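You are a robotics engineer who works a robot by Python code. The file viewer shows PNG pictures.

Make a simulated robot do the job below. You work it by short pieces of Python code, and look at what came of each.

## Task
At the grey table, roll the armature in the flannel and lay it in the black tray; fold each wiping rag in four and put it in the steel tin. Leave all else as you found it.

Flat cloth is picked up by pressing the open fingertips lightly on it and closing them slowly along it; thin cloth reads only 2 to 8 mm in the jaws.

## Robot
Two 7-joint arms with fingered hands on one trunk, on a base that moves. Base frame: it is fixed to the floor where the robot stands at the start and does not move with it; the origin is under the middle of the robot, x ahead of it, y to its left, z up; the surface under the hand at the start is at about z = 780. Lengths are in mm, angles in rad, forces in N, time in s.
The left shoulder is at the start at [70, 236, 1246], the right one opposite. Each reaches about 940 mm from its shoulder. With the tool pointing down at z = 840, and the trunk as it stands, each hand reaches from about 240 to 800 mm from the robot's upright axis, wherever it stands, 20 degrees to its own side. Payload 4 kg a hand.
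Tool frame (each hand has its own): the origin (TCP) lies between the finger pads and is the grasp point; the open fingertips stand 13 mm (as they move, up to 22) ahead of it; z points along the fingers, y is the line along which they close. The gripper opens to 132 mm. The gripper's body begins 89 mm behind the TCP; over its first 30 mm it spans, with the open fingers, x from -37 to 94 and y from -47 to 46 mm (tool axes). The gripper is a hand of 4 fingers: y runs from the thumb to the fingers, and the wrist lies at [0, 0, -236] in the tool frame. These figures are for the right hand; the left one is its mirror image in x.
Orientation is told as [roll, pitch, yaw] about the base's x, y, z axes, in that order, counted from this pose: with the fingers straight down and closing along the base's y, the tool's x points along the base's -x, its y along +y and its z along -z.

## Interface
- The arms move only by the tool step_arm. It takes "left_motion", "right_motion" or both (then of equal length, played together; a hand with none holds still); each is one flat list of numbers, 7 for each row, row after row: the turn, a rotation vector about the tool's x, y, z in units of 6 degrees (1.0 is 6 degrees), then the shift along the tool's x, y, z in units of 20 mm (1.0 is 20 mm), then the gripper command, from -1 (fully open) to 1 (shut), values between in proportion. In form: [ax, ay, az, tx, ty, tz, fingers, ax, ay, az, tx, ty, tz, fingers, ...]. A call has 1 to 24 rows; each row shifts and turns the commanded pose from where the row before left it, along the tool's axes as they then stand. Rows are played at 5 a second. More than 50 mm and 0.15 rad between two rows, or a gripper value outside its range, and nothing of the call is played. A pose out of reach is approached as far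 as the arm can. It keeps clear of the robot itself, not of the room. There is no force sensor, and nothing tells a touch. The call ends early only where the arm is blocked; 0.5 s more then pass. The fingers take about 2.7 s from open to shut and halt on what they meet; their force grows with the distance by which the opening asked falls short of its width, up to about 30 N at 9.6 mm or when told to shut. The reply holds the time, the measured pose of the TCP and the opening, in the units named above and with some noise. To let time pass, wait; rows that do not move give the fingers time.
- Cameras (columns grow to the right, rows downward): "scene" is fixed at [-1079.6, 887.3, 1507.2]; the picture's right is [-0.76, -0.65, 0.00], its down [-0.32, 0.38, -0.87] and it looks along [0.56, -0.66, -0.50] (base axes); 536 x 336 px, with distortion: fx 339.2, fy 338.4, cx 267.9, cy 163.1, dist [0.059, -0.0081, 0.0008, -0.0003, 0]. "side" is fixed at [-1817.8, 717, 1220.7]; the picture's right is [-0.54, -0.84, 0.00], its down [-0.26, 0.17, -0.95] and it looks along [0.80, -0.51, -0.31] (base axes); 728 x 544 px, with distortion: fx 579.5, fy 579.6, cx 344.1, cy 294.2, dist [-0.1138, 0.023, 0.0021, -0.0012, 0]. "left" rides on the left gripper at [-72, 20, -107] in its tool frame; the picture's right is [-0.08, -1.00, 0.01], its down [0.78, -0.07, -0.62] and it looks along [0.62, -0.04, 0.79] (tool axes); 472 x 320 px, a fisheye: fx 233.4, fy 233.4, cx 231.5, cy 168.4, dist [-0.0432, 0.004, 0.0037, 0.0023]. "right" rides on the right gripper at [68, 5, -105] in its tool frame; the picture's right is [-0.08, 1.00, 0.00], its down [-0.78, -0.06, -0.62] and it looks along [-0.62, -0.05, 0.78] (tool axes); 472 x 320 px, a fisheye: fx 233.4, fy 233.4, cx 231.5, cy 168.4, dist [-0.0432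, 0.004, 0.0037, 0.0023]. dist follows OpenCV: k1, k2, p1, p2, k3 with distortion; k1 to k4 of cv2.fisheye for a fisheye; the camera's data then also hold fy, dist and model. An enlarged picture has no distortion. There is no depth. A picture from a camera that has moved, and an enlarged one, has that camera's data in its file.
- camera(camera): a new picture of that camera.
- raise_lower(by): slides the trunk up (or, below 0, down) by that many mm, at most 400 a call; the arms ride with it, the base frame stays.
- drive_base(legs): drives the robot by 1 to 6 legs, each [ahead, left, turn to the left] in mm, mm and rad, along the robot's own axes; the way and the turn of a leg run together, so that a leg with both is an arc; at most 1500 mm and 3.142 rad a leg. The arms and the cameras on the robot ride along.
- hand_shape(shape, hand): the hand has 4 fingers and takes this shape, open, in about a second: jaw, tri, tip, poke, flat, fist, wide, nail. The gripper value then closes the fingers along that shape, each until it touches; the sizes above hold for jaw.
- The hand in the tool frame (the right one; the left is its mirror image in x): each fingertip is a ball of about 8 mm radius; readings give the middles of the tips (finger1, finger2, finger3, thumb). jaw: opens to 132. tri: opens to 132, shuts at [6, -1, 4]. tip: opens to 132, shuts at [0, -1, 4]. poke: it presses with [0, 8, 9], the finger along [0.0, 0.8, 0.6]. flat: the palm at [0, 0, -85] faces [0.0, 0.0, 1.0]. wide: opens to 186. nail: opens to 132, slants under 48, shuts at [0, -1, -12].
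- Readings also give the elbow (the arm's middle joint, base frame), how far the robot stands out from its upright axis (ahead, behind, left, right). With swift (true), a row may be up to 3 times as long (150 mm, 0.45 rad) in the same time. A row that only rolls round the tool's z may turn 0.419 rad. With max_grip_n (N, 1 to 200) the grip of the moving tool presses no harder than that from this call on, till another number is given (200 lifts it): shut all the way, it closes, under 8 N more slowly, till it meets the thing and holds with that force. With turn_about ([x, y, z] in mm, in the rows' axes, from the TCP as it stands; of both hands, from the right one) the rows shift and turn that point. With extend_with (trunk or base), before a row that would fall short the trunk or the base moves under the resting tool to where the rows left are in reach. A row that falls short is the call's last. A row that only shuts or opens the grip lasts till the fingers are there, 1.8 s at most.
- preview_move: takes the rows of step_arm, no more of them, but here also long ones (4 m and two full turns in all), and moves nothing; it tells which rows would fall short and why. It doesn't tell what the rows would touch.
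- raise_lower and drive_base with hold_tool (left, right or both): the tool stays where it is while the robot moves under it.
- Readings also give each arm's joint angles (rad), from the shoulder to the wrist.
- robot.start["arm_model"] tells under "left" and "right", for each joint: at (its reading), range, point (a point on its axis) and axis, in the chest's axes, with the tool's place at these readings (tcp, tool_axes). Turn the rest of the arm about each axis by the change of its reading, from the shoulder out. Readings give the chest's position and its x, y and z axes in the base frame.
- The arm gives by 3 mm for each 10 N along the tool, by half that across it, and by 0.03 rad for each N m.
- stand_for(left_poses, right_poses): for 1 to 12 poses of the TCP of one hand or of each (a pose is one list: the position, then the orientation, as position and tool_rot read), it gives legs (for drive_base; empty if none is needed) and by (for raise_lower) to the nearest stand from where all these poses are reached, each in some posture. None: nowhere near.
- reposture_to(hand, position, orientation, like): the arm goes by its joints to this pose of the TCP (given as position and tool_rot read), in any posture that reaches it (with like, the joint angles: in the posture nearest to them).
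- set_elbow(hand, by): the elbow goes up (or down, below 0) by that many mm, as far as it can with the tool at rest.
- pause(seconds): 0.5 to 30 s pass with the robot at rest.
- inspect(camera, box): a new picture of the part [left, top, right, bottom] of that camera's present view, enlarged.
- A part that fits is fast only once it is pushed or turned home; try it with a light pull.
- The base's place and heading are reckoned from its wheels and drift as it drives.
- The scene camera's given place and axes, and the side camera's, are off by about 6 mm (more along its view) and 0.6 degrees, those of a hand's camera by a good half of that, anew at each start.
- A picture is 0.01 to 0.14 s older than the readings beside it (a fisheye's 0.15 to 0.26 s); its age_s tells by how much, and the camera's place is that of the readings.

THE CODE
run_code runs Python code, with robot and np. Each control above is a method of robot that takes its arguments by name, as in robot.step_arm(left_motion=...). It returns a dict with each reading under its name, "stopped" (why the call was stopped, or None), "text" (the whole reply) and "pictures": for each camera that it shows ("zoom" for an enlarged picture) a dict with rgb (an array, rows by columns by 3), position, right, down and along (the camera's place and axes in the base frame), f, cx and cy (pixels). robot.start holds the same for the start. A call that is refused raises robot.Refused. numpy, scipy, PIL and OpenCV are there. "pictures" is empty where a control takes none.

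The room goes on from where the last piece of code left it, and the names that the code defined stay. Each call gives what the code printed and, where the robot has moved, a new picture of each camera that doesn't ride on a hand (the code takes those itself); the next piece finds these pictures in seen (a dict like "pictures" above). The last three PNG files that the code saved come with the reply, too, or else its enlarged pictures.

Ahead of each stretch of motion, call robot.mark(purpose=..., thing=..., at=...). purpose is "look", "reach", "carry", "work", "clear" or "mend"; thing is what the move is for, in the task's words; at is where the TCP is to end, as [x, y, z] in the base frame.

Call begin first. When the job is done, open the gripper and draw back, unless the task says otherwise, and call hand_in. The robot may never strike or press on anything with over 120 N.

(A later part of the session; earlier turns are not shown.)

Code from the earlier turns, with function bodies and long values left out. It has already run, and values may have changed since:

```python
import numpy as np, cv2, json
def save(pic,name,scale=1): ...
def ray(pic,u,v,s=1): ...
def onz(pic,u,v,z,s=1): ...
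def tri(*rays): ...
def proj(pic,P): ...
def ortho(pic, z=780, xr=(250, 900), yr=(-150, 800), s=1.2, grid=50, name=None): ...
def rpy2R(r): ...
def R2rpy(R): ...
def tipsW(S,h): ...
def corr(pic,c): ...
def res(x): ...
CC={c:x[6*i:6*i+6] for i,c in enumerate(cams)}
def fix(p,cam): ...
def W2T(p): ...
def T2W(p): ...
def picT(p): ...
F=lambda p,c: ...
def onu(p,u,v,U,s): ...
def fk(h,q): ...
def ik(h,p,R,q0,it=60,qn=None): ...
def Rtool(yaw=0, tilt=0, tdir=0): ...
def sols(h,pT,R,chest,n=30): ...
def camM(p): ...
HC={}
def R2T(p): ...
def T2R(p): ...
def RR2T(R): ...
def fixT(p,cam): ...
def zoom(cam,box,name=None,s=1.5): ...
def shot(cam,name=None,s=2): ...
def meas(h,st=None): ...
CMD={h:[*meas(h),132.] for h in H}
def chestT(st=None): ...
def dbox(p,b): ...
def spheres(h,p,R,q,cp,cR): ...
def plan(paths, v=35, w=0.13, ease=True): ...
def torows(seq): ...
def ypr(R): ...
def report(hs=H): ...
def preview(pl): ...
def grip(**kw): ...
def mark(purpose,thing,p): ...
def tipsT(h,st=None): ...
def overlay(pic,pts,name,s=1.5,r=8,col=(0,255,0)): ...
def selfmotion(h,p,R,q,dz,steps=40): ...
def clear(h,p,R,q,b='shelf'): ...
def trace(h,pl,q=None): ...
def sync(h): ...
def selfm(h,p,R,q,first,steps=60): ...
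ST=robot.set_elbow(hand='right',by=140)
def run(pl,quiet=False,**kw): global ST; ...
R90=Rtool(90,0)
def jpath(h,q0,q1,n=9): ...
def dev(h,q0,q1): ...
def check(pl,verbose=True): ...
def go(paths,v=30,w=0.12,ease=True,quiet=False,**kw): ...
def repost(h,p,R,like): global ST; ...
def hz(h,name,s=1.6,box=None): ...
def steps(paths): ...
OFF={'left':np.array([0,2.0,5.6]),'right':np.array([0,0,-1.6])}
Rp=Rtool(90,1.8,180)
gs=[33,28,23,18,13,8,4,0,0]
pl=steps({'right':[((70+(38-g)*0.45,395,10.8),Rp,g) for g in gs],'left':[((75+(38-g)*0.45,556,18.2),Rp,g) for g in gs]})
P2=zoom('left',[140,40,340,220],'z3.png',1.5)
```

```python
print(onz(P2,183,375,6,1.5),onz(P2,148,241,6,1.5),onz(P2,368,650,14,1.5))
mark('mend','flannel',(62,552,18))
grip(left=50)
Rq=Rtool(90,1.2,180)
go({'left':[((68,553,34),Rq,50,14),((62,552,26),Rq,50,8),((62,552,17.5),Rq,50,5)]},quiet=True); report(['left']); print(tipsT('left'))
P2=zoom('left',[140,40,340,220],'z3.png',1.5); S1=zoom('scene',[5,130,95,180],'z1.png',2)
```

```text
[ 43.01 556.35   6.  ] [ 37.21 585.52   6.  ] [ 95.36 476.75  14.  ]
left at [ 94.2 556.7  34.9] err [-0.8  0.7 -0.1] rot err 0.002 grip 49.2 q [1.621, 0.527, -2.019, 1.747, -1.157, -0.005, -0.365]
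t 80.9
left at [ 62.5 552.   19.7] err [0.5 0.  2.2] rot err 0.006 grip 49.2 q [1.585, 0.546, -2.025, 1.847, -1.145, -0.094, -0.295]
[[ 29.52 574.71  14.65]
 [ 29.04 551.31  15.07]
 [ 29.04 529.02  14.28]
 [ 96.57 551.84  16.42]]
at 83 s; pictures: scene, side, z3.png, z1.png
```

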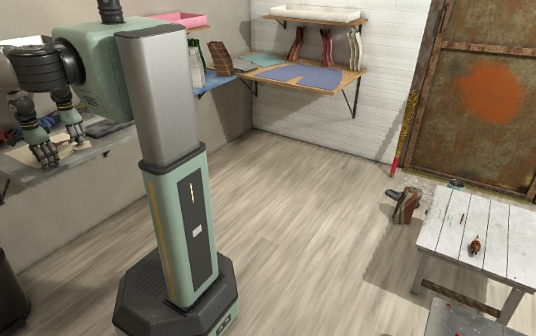

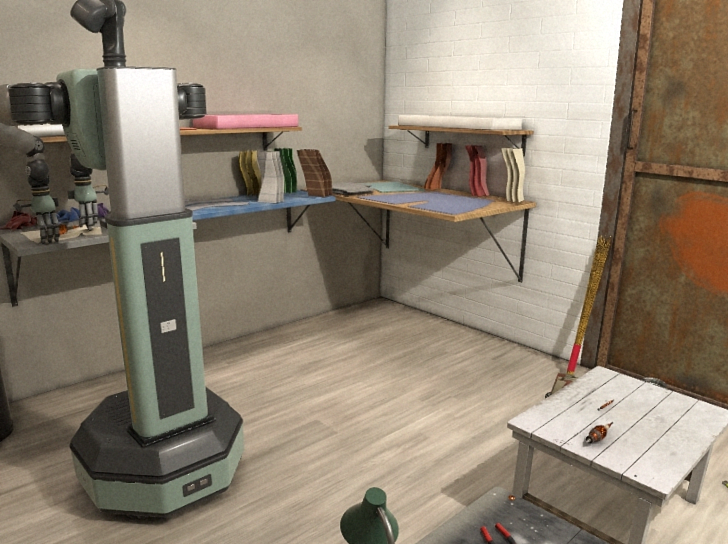

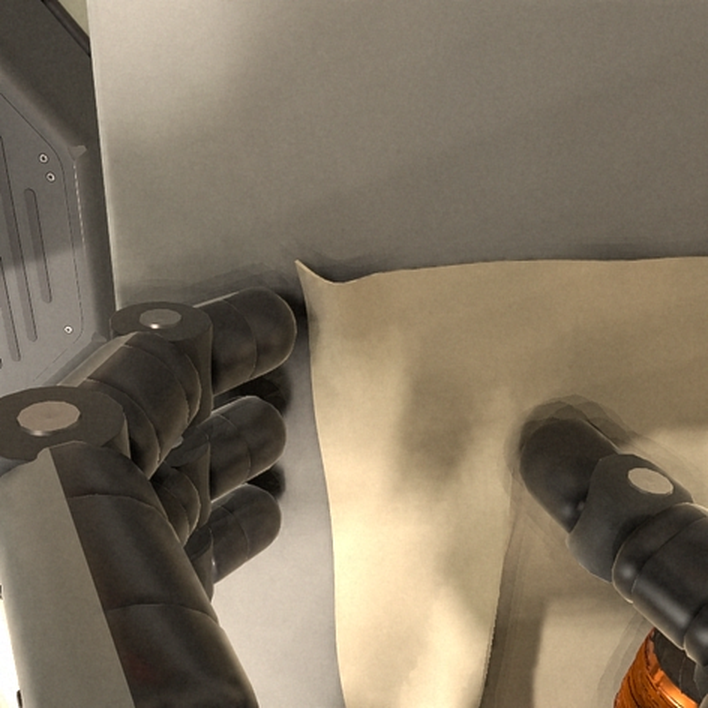

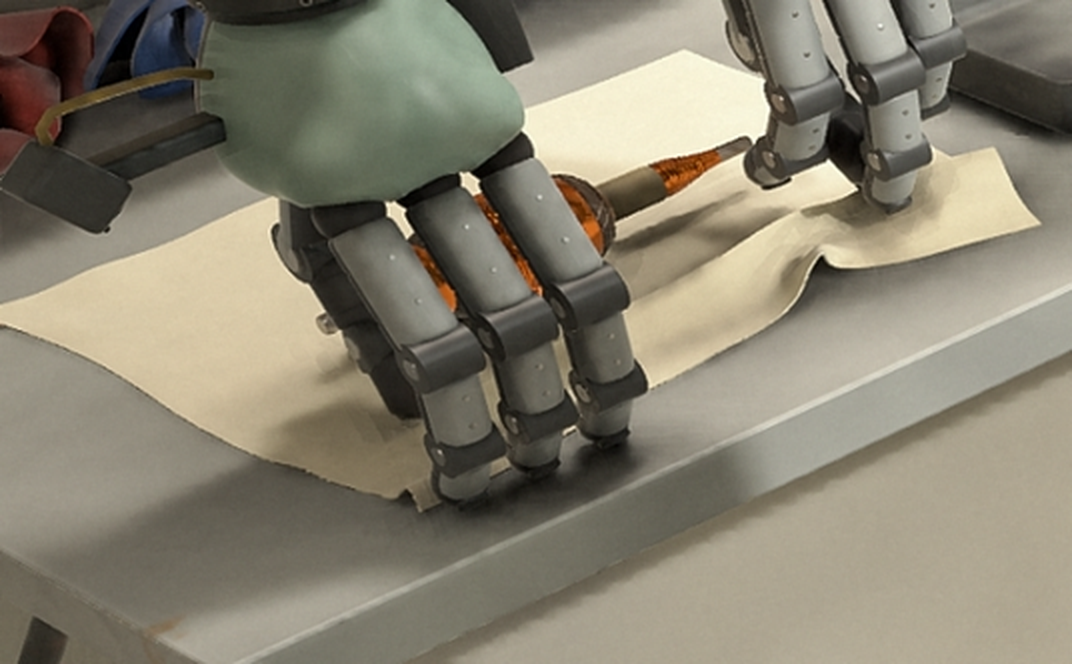

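```python
Rq=Rtool(90,2.2,180)
gs=[44,38,32,26,20,15]
run(steps({'left':[((62+(50-g)*0.47,552,17.6),Rq,g) for g in gs]})); print(tipsT('left'))
P2=hz('left','z3.png',1.5); S1=zoom('scene',[15,140,65,172],'z1.png',2)
```

```text
left at [ 78.9 552.1  19.5] err [0.4 0.1 1.9] rot err 0.008 grip 17.7 q [1.585, 0.527, -2.019, 1.773, -1.147, -0.049, -0.342]
t 84.4
[[ 63.28 575.31  14.58]
 [ 60.05 551.9   15.08]
 [ 62.89 529.81  14.6 ]
 [ 95.1  551.69  16.1 ]]
at 85 s; pictures: scene, side, z3.png, z1.png
```

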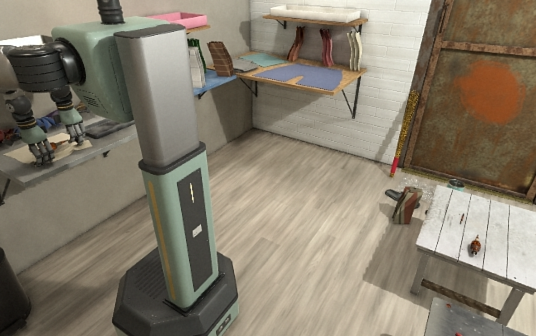

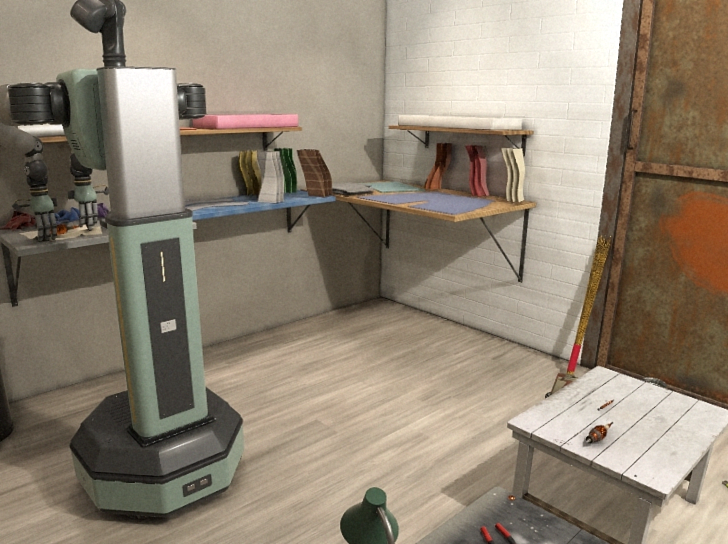

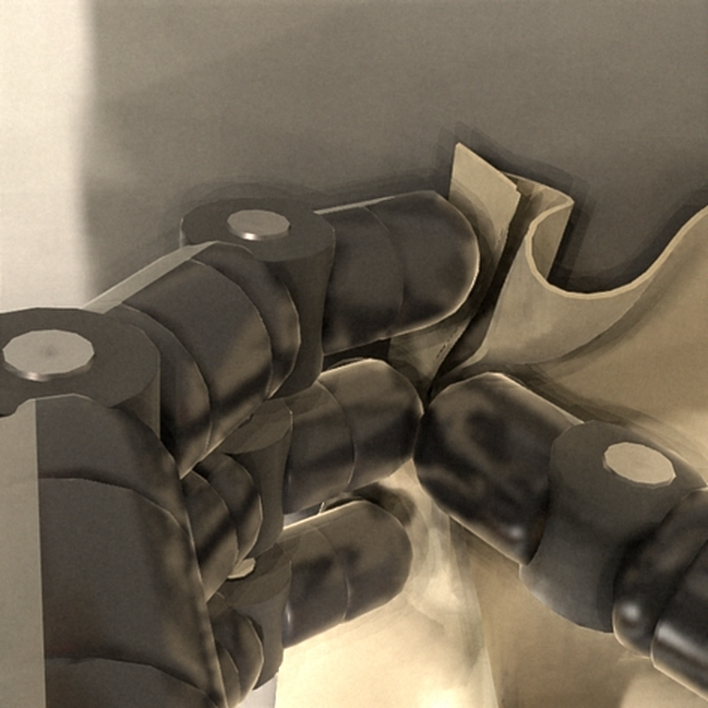

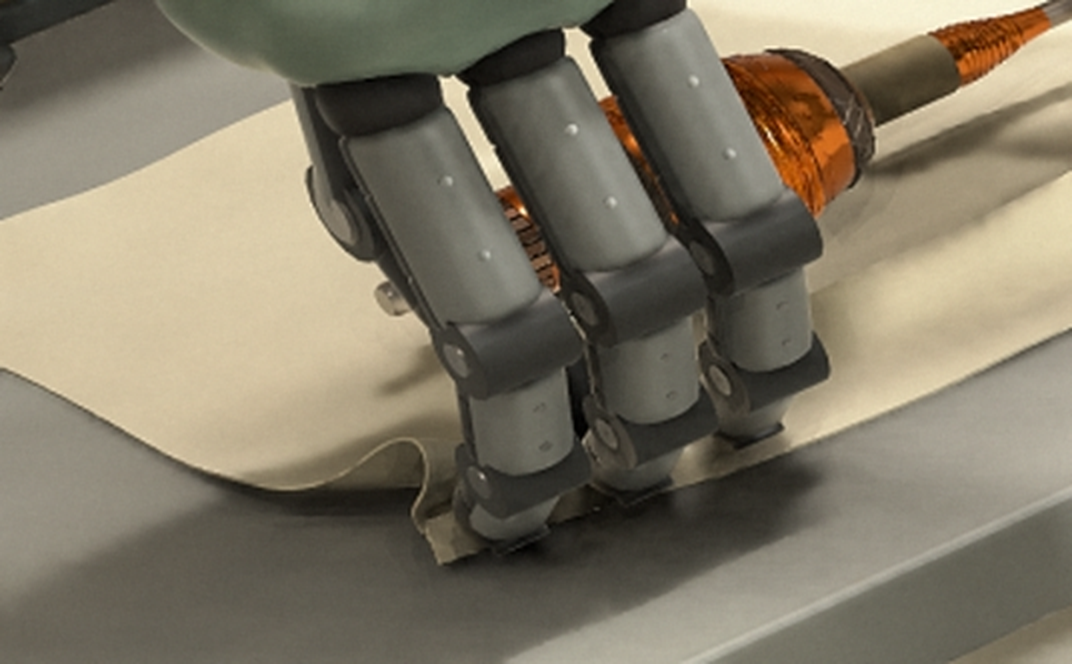

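```python
run(steps({'left':[((80,552,17.8),Rq,8),((82,552,18),Rq,0),(None,None,0),((84,552,24),Rq,0),((88,552,31),Rq,0),((92,552,35),Rp,0)]})); print(ST['left_fingertips'])
P2=hz('left','z3.png',1.5); S1=zoom('side',[15,210,110,255],'z1.png',1.4)
```

```text
left at [ 90.8 552.4  35.6] err [-1.2  0.4  0.6] rot err 0.006 grip 0.0 q [1.628, 0.517, -2.023, 1.754, -1.159, 0.003, -0.351]
t 87.0
[[-23.4, -14.1, -3.0], [-0.1, 13.9, 8.6], [23.0, -12.7, -2.6], [-0.3, 5.9, -0.8]]
at 89 s; pictures: scene, side, z3.png, z1.png
```

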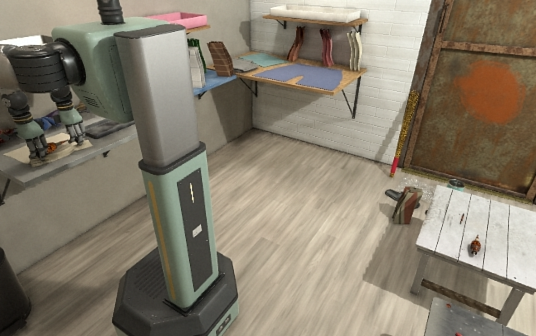

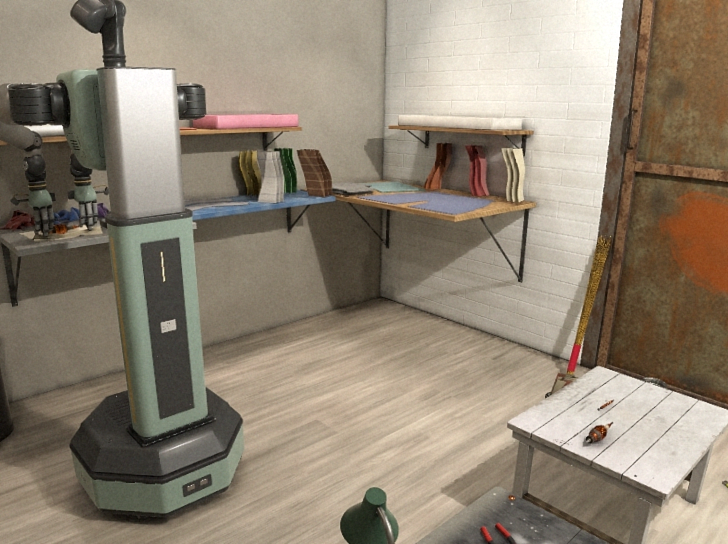

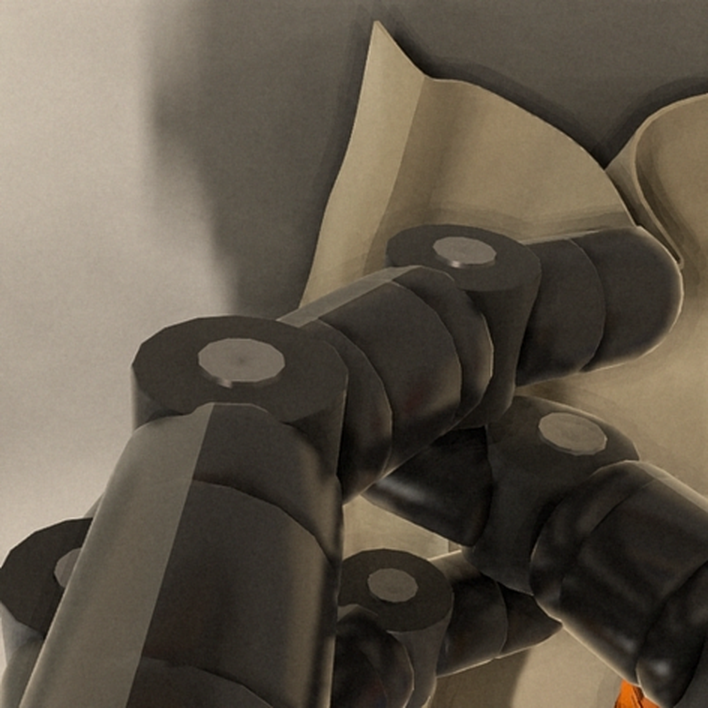

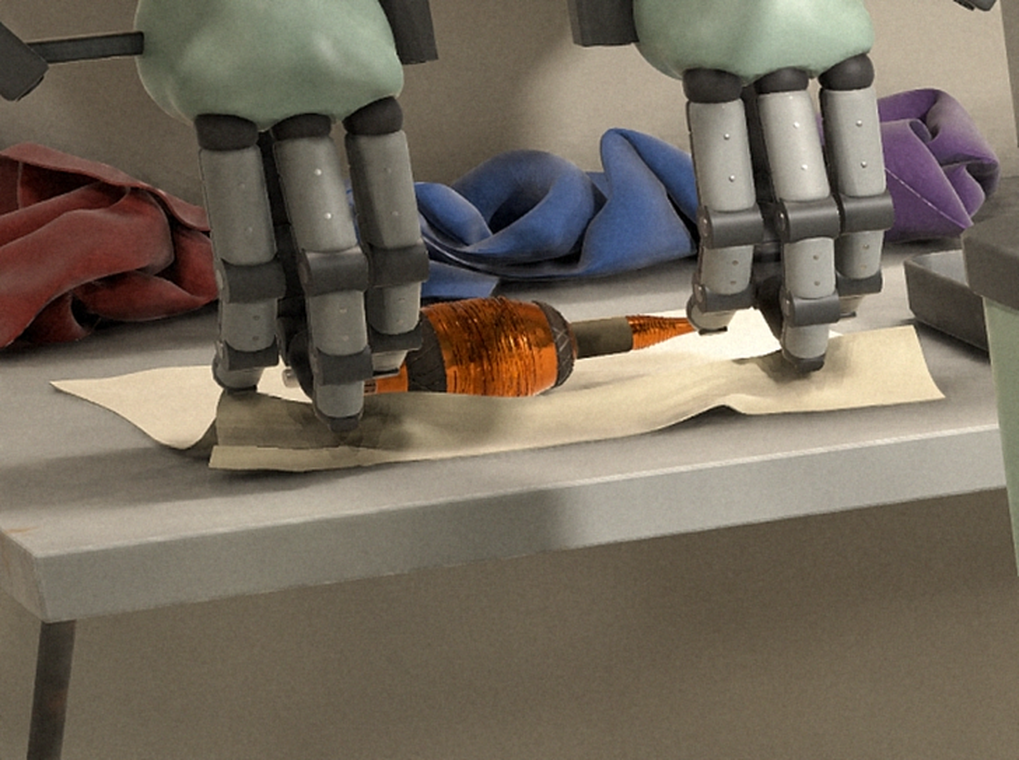

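```python
def told(h,p): return np.asarray(p,float)+OFF[h]
arc=[((98,42),0),((124,60),2),((150,62),5),((178,53),8),((202,33),10)]
paths={h:[(told(h,(u+7,v,w+14)),Rtool(90,t,0),0) for (u,w),t in arc] for h,v in (('right',395),('left',550))}
mark('work','flannel',paths['right'][-1][0])
go(paths,v=13); print(ST['left_fingertips'],ST['right_fingertips'])
S1=zoom('side',[15,205,110,255],'z1.png',1.4); P1=zoom('right',[110,20,370,250],'z2.png',1.6); P2=zoom('left',[110,20,370,250],'z3.png',1.6)
```

```text
left rows 13 ikerr 0.001 {} q [ 1.65  0.44 -2.04  1.49 -1.06 -0.05 -0.51] min margin 0.28 (J5)
right rows 13 ikerr 0.001 {} q [ 1.59  0.05 -2.    1.22 -1.11 -0.   -0.37] min margin 0.24 (J5)
right at [207.6 394.1  45.2] err [-1.4 -0.9 -0.2] rot err 0.001 grip 0.0 q [1.585, 0.073, -1.983, 1.257, -1.117, -0.03, -0.36]
left at [208.1 552.9  52.9] err [-0.9  0.9  0.3] rot err 0.006 grip 0.0 q [1.648, 0.443, -2.032, 1.504, -1.066, -0.058, -0.503]
t 92.7
[[-23.0, -2.7, 3.3], [-1.0, 10.7, 7.2], [24.1, -2.3, 3.3], [-0.1, -0.9, 1.2]] [[22.4, -13.9, -2.2], [0.7, 13.9, 9.7], [-23.2, -13.2, -3.2], [-0.5, 5.9, 0.4]]
at 96 s; pictures: scene, side, z1.png, z2.png, z3.png
```

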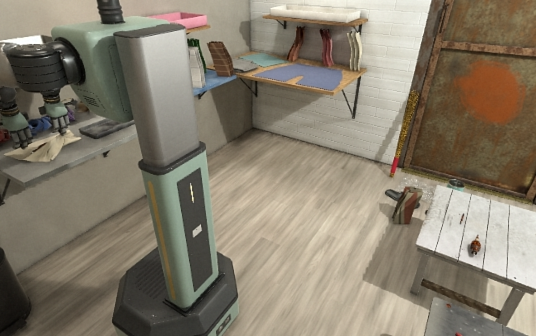

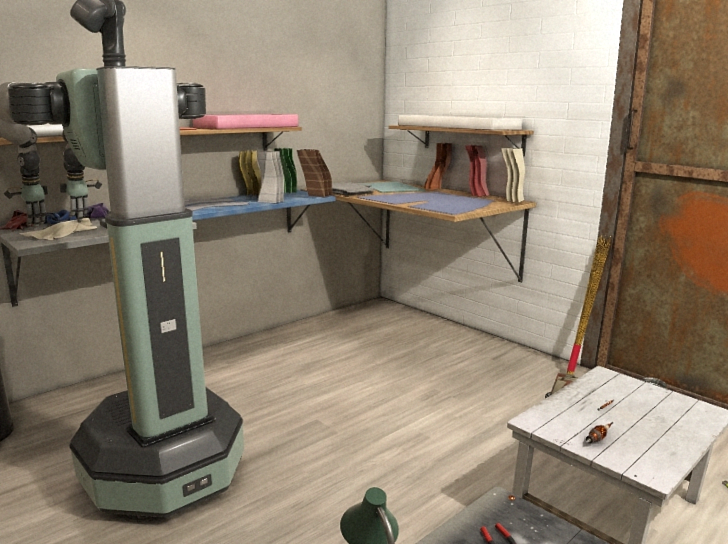

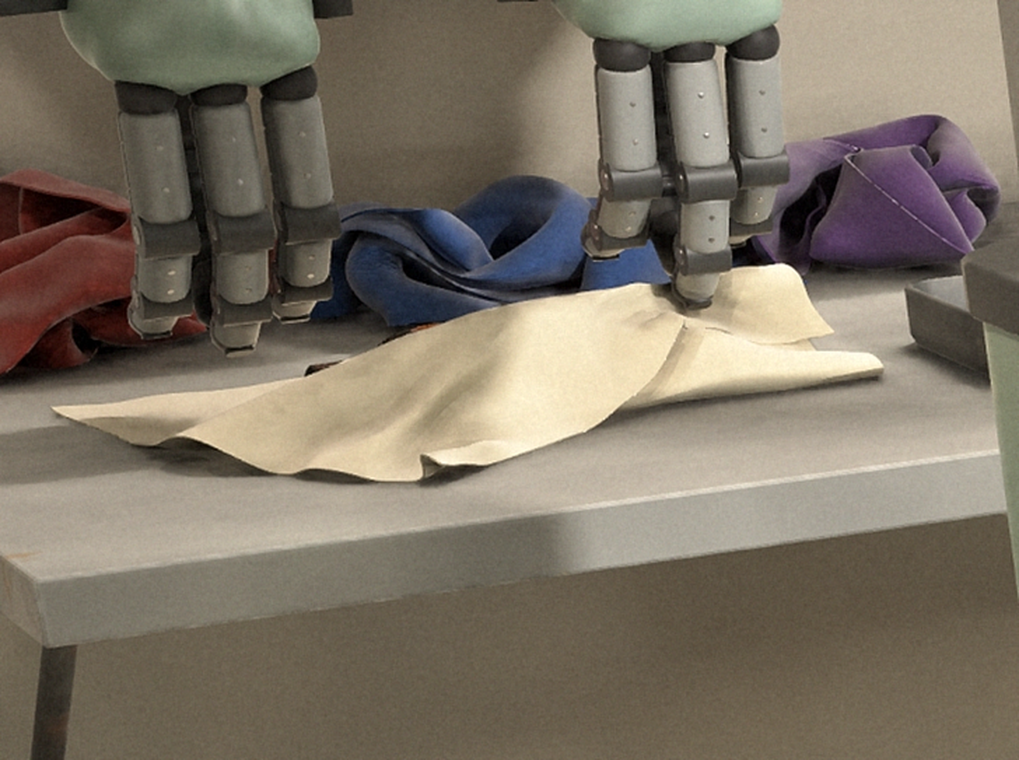

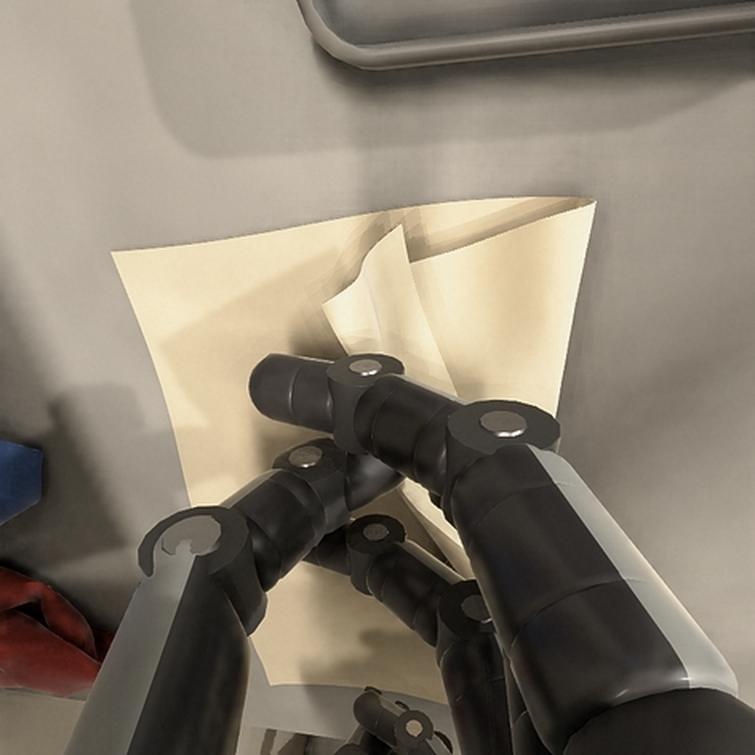

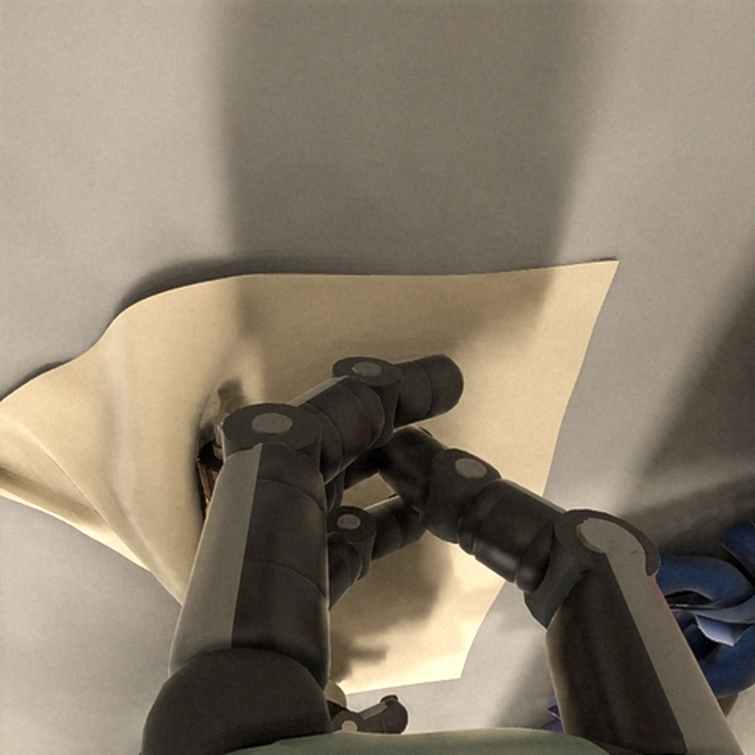

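```python
mark('mend','flannel',(80,550,18))
go({'left':[((190,556,75),Rtool(90,8,0),14),((135,562,80),Rtool(90,3,0),34),((92,562,72),R90,48)]},v=20)
P2=zoom('left',[120,30,360,250],'z3.png',2); S1=zoom('side',[25,215,105,255],'z1.png',1.4); S2=zoom('scene',[15,125,85,170],'z2.png',2)
```

```text
left rows 8 ikerr 0.001 {} q [ 1.69  0.57 -2.    1.82 -1.19  0.01 -0.34] min margin 0.27 (J5)
left at [ 91. 563.  72.] err [-1.  1.  0.] rot err 0.004 grip 33.0 q [1.696, 0.576, -1.997, 1.845, -1.201, 0.002, -0.321]
t 98.4
at 99 s; pictures: scene, side, z3.png, z1.png, z2.png
```

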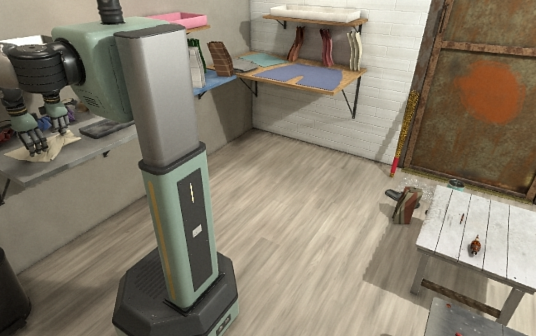

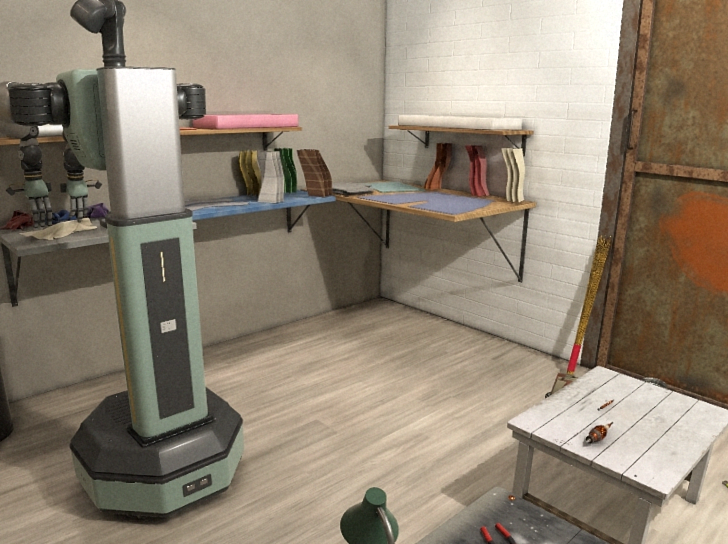

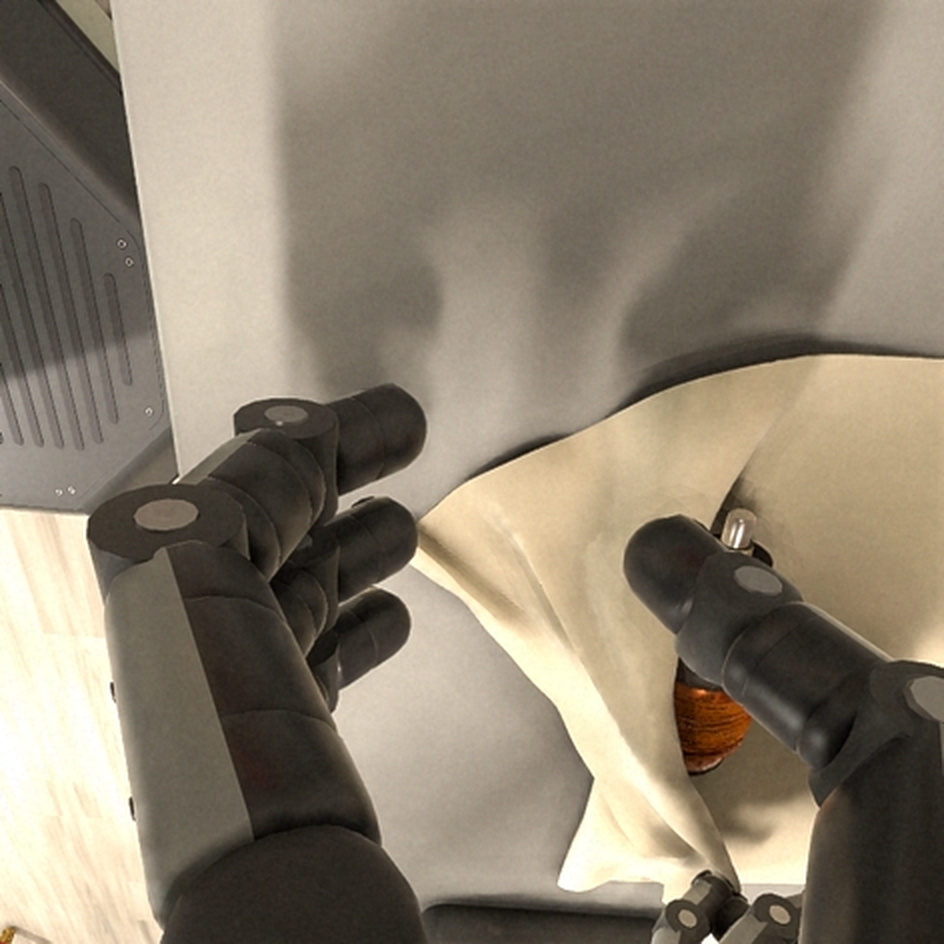

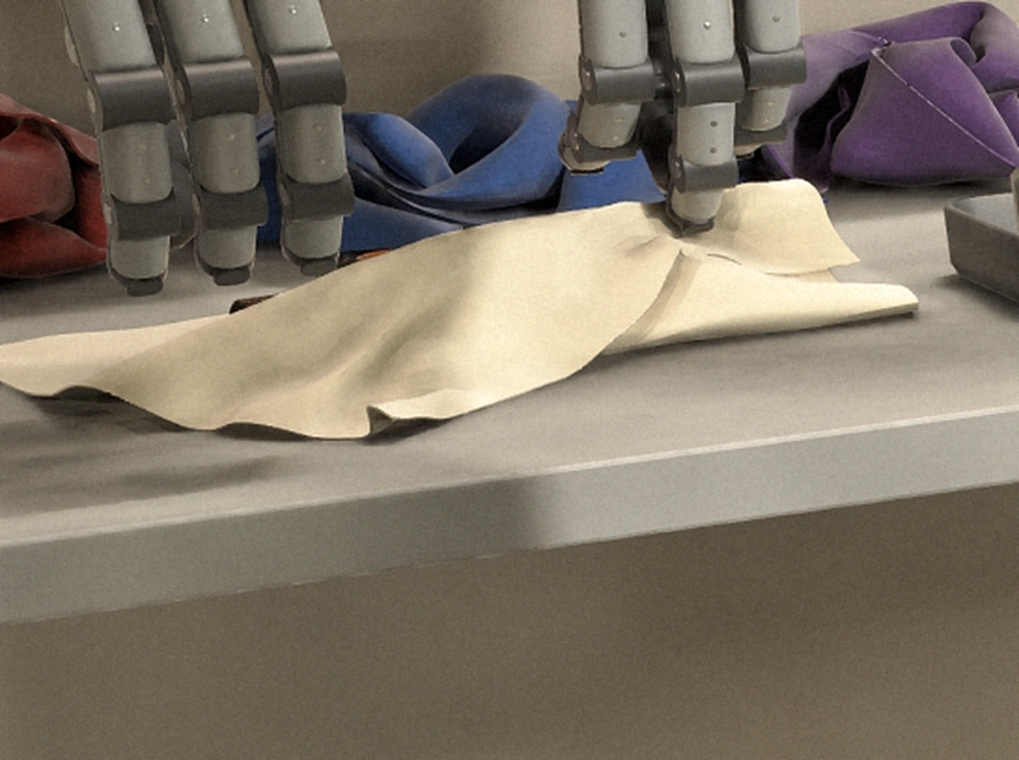

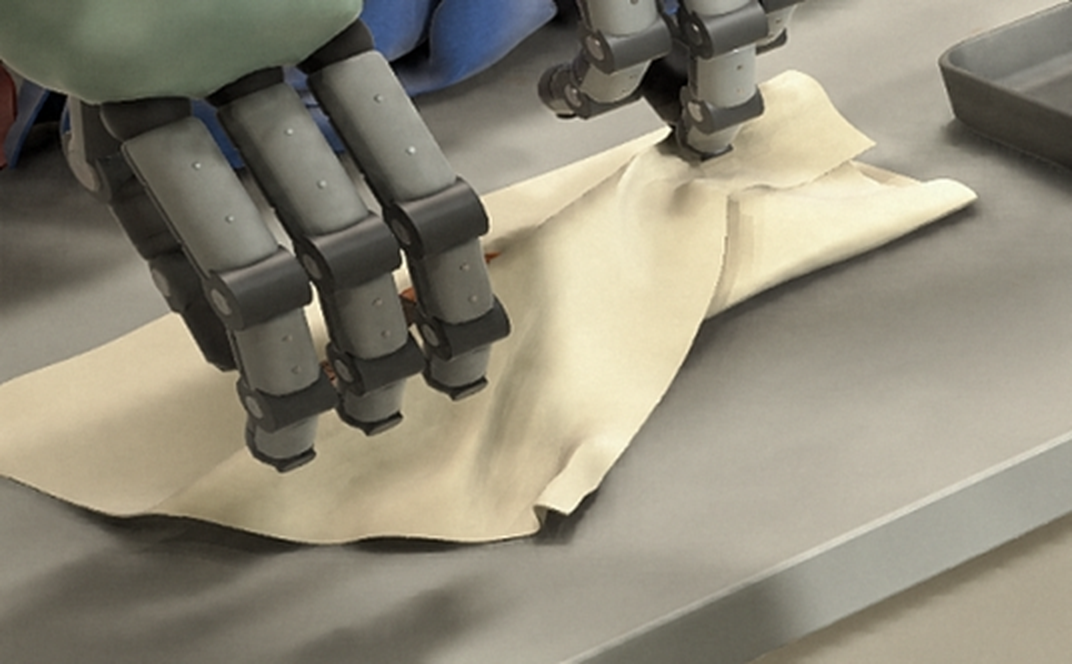

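```python
def fixT(p,cam):
    if cam in('scene','side'): return picT(corr(p,CC[cam]))
    M=camM(p); p=corr(p,np.r_[M@HC[cam][0],M@HC[cam][1]*0]); q=dict(p); q['position']=R2T(p['position'])-OFF[cam]
    for k in('right','down','along'): q[k]=RR2T(np.array(p[k]))
    return q
P2=zoom('left',[120,30,360,250])
def curve_tri(pa,ptsa,sa,pb,polyb,sb):
    # points of a curve in picture a against a polyline of the same curve in picture b
    polyb=np.array(polyb,float); dense=np.vstack([np.linspace(polyb[i],polyb[i+1],25) for i in range(len(polyb)-1)])
    rb=[ray(pb,u,v,sb) for u,v in dense]; out=[]
    for u,v in ptsa:
        ra=ray(pa,u,v,sa); best=min((tri(ra,r) for r in rb),key=lambda t:t[1][0]); out.append(best); print((u,v),best[0].round(1),best[1])
    return out
print('corner',tri(ray(S1,388,417,1.4),ray(S2,568,514,2),ray(P2,412,565,2)), tri(ray(S1,388,417,1.4),ray(S2,568,514,2)))
curve_tri(S1,[(440,419),(470,412),(530,390),(580,365),(640,320)],1.4,P2,[(412,565),(465,602),(505,650),(552,700),(578,755),(595,778),(610,830),(650,870)],2);
curve_tri(S1,[(366,437),(300,436),(230,425),(170,425),(100,390)],1.4,P2,[(418,525),(465,485),(520,455),(580,432),(650,395),(760,363),(820,354)],2);
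print('arm end',tri(ray(P2,742,520,2),ray(S2,330,370,2)))
```

```text
corner (array([ 69.33, 520.97,   5.66]), [2.3, 2.8, 2.5]) (array([ 55.27, 526.35,   9.75]), [0.0, 0.0])
(440, 419) [ 82.9 505.9   1.5] [0.1, 0.1]
(470, 412) [ 93.7 494.5   0.4] [0.1, 0.1]
(530, 390) [113.2 472.1   0.7] [0.0, 0.0]
(580, 365) [128.2 452.9   3.5] [0.1, 0.1]
(640, 320) [144.4 429.4  11.9] [0.1, 0.1]
(366, 437) [ 70.8 529.3   1.6] [0.1, 0.1]
(300, 436) [ 83.9 544.    1.8] [0.1, 0.1]
(230, 425) [103.3 558.    3.7] [0.0, 0.0]
(170, 425) [122.4 569.7   2.2] [0.1, 0.1]
(100, 390) [140.3 582.9  11.7] [0.1, 0.1]
arm end (array([147.84, 543.28,  28.69]), [9.1, 9.1])
at 99 s; pictures: 167_zoom.png
```

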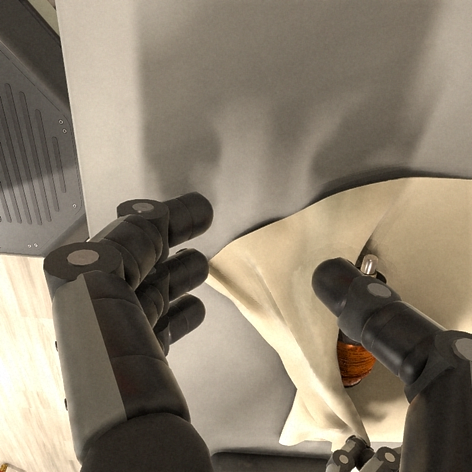

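```python
def shape(h,s):
    global ST
    ST=robot.hand_shape(shape=s,hand=h); CMD[h][2]=132.; print(h,s,ST['stopped'],ST[h+'_fingertips'])
shape('left','tip')
Rq=Rtool(0,2.0,-90)
go({'left':[((94,548,72),Rtool(45,0),96),(told('left',(96,523,45)),Rq,62,14),(told('left',(96,523,22)),Rq,60,10)]},v=20,w=0.14)
print(ST['left_fingertips'],tipsT('left')-OFF['left'])
P2=zoom('left',[120,30,360,250],'z3.png',2); S2=zoom('scene',[15,125,85,170],'z2.png',2)
```

```text
left tip None [[-23.1, 99.1, -8.9], [0.3, 73.0, 5.8], [23.2, 98.3, -9.0], [0.4, -73.1, 5.1]]
left rows 19 ikerr 0.001 {} q [ 1.71  0.42 -2.19  1.75 -0.96  0.04 -1.84] min margin 0.27 (J5)
left at [ 95.3 525.2  27.5] err [-0.7  0.2 -0.1] rot err 0.002 grip 59.4 q [1.721, 0.422, -2.194, 1.77, -0.962, 0.035, -1.826]
t 103.9
[[-22.1, 102.0, -11.6], [-0.4, 37.1, 4.8], [23.7, 101.8, -9.9], [-0.4, -39.8, 2.4]] [[117.16 625.6   29.92]
 [ 95.61 560.12  15.8 ]
 [ 71.36 625.24  28.23]
 [ 95.79 483.35  20.89]]
at 104 s; pictures: scene, side, z3.png, z2.png
```

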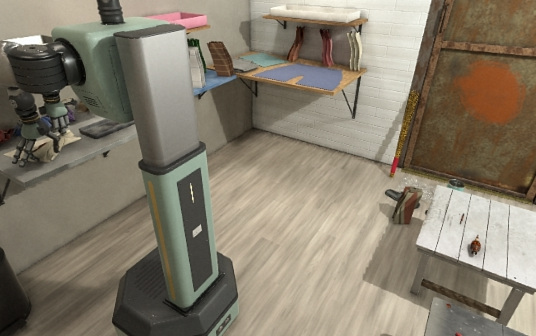

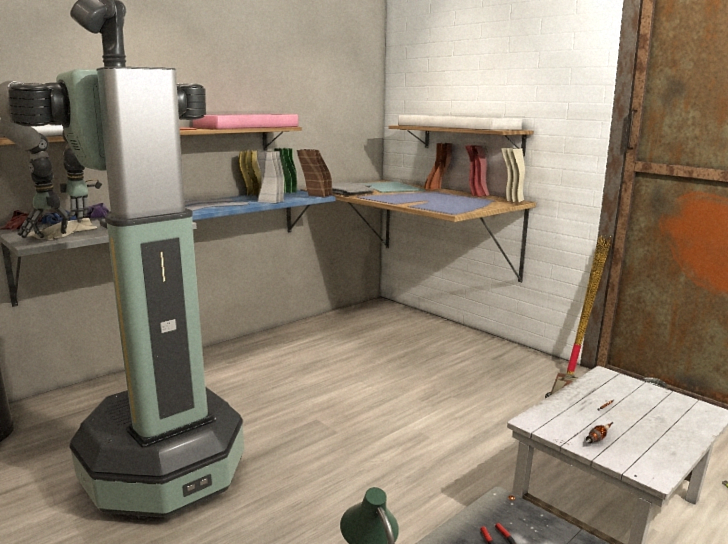

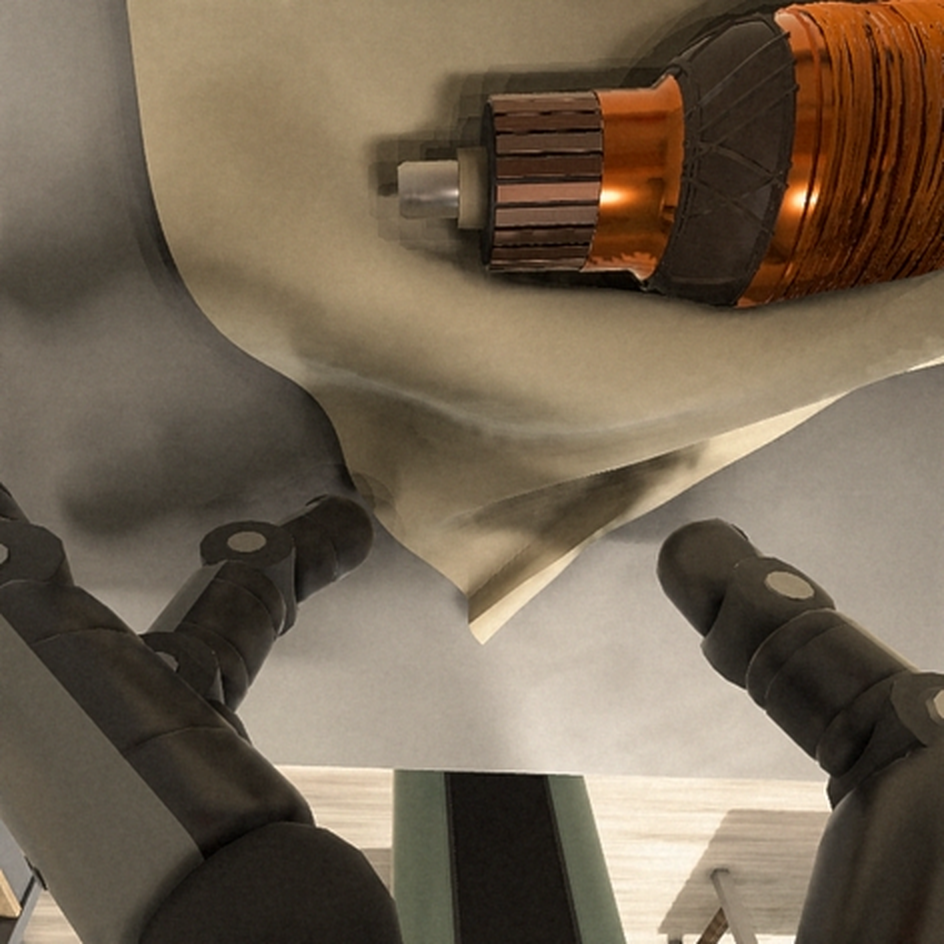

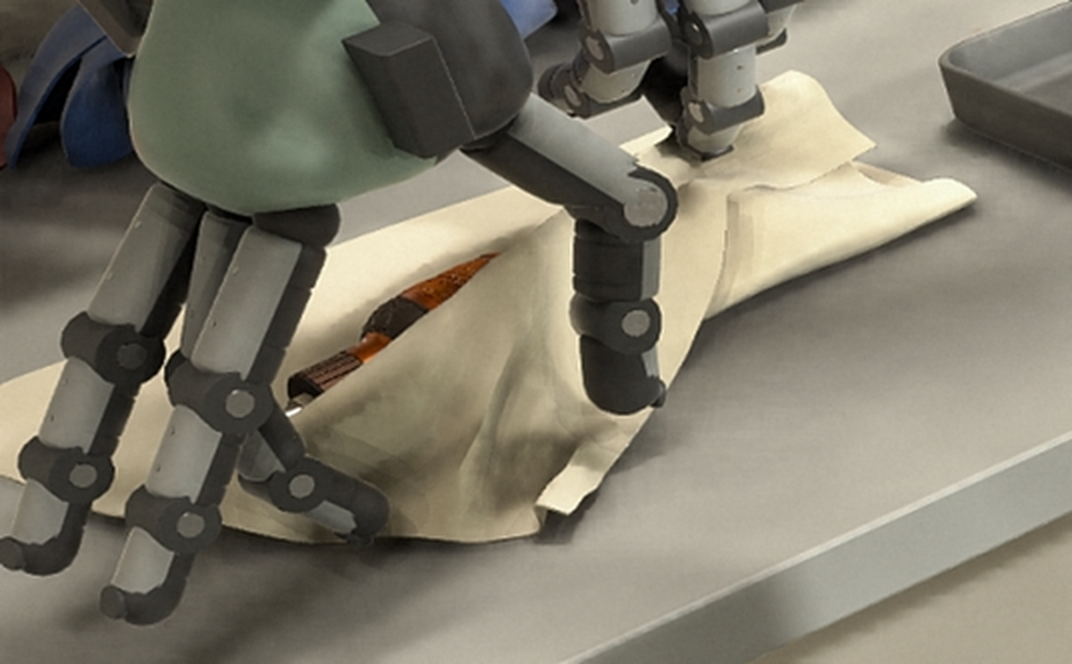

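```python
Rq=Rtool(0,2.0,90)
go({'left':[((96,526,16.8),Rq,60,5)]},quiet=True); report(['left']); print(tipsT('left'))
gs=[54,48,42,36,31,26]
run(steps({'left':[((96,526,17),Rtool(0,2.0+(60-g)*0.03,90),g) for g in gs]}),max_grip_n=14); print(tipsT('left'))
P2=zoom('left',[160,80,310,220],'z3.png',1.6); S2=zoom('side',[35,225,80,252],'z2.png',1.2)
```

```text
left at [ 95.7 525.4  19. ] err [-0.3 -0.6  2.2] rot err 0.008 grip 59.7 q [1.707, 0.361, -2.204, 1.733, -1.002, 0.024, -1.796]
[[118.67 628.16  33.63]
 [ 96.02 562.67  15.24]
 [ 71.97 627.6   33.32]
 [ 96.28 485.73  15.49]]
left at [ 95.2 526.3  17.9] err [-0.8  0.3  0.9] rot err 0.006 grip 14.4 q [1.705, 0.344, -2.208, 1.724, -1.018, 0.028, -1.787]
t 107.0
[[118.48 612.74  21.46]
 [ 94.32 536.88  15.12]
 [ 72.09 608.43  20.6 ]
 [ 95.4  513.41  16.16]]
at 107 s; pictures: scene, side, z3.png, z2.png
```

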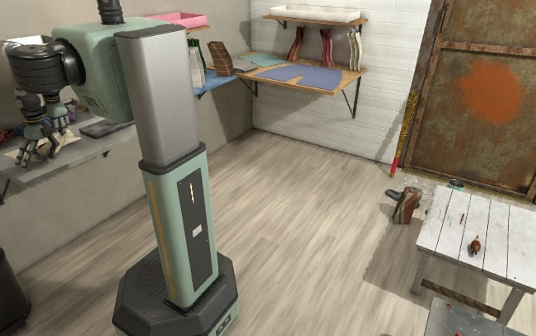

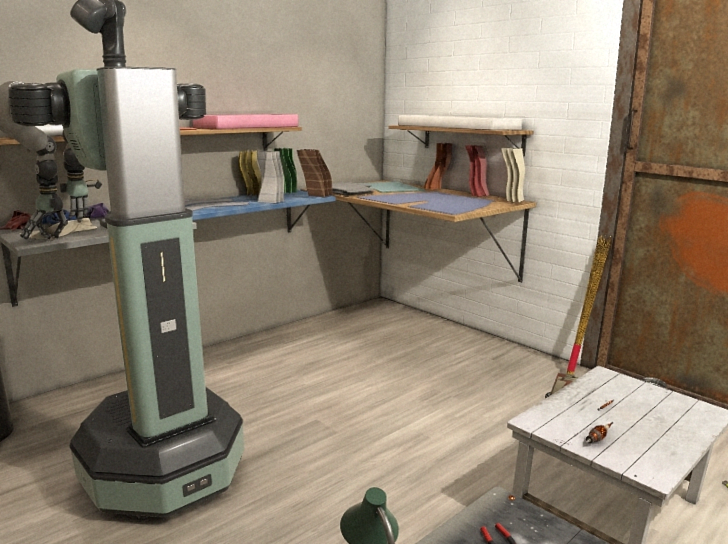

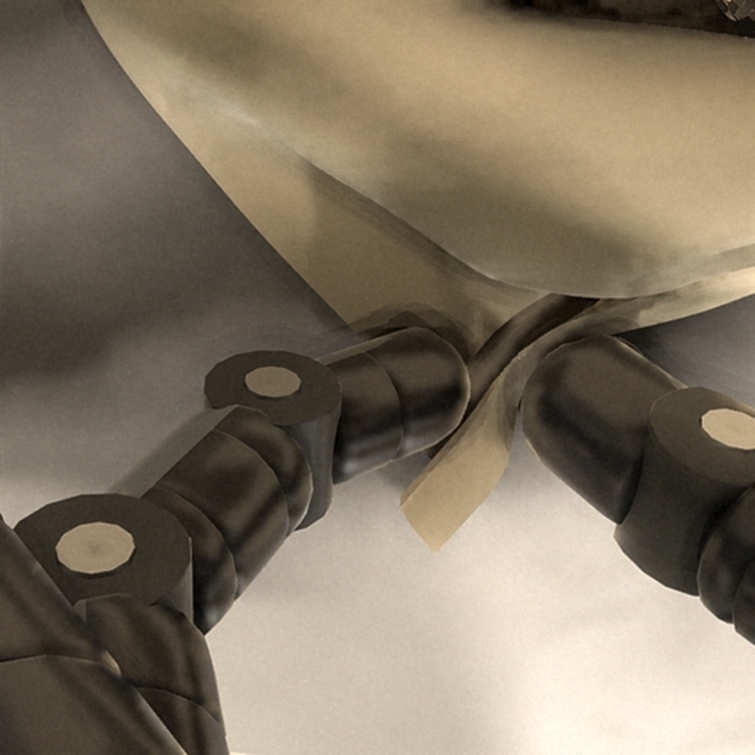

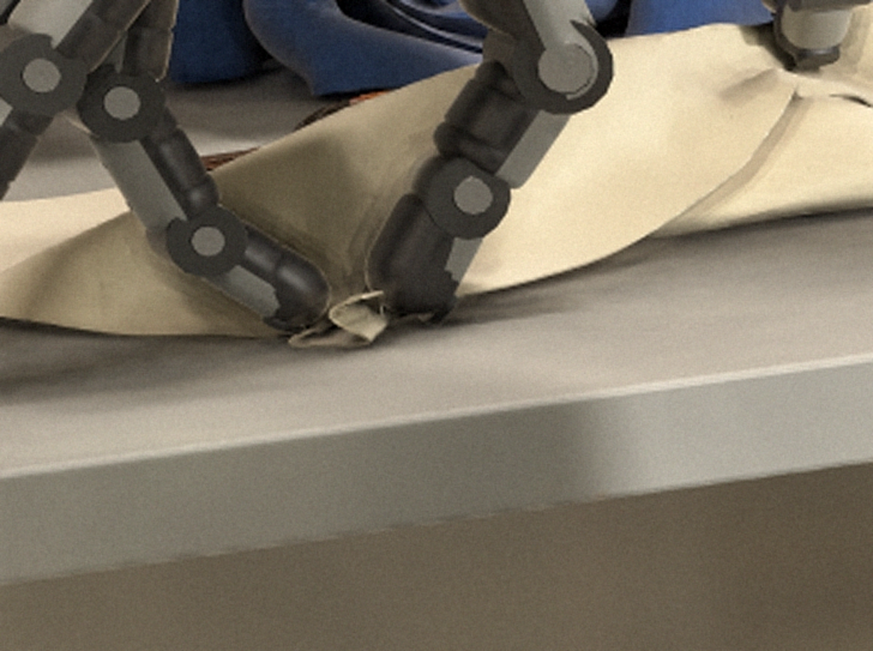

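```python
run(steps({'left':[(None,None,14),(None,None,0),(None,None,0)]}),quiet=True); print(ST['left_grip_width'],ST['left_fingertips'])
mark('work','flannel',(205,575,45))
go({'left':[((97,528,30),Rq,0,7),((104,536,55),Rq,0,12)]}); print(ST['left_fingertips'])
P2=zoom('left',[140,50,330,230],'z3.png',1.6); S1=zoom('side',[25,210,105,250],'z1.png',1.4)
```

```text
0.0 [[-23.1, 102.9, -11.9], [-0.2, 5.8, 5.6], [22.9, 101.1, -11.5], [0.4, -8.8, 3.4]]
left rows 6 ikerr 0.000 {} q [ 1.78  0.39 -2.19  1.75 -1.04  0.09 -1.82] min margin 0.35 (J3)
arm-arm (40, 'j5', 'j5', 0)
left at [103.5 536.3  55.4] err [-0.5  0.3  0.4] rot err 0.005 grip 0.0 q [1.78, 0.396, -2.182, 1.768, -1.054, 0.075, -1.803]
t 110.4
[[-23.0, 94.7, -5.6], [-0.2, 5.8, 5.6], [21.8, 94.9, -5.7], [0.0, -5.4, 4.3]]
at 112 s; pictures: scene, side, z3.png, z1.png
```

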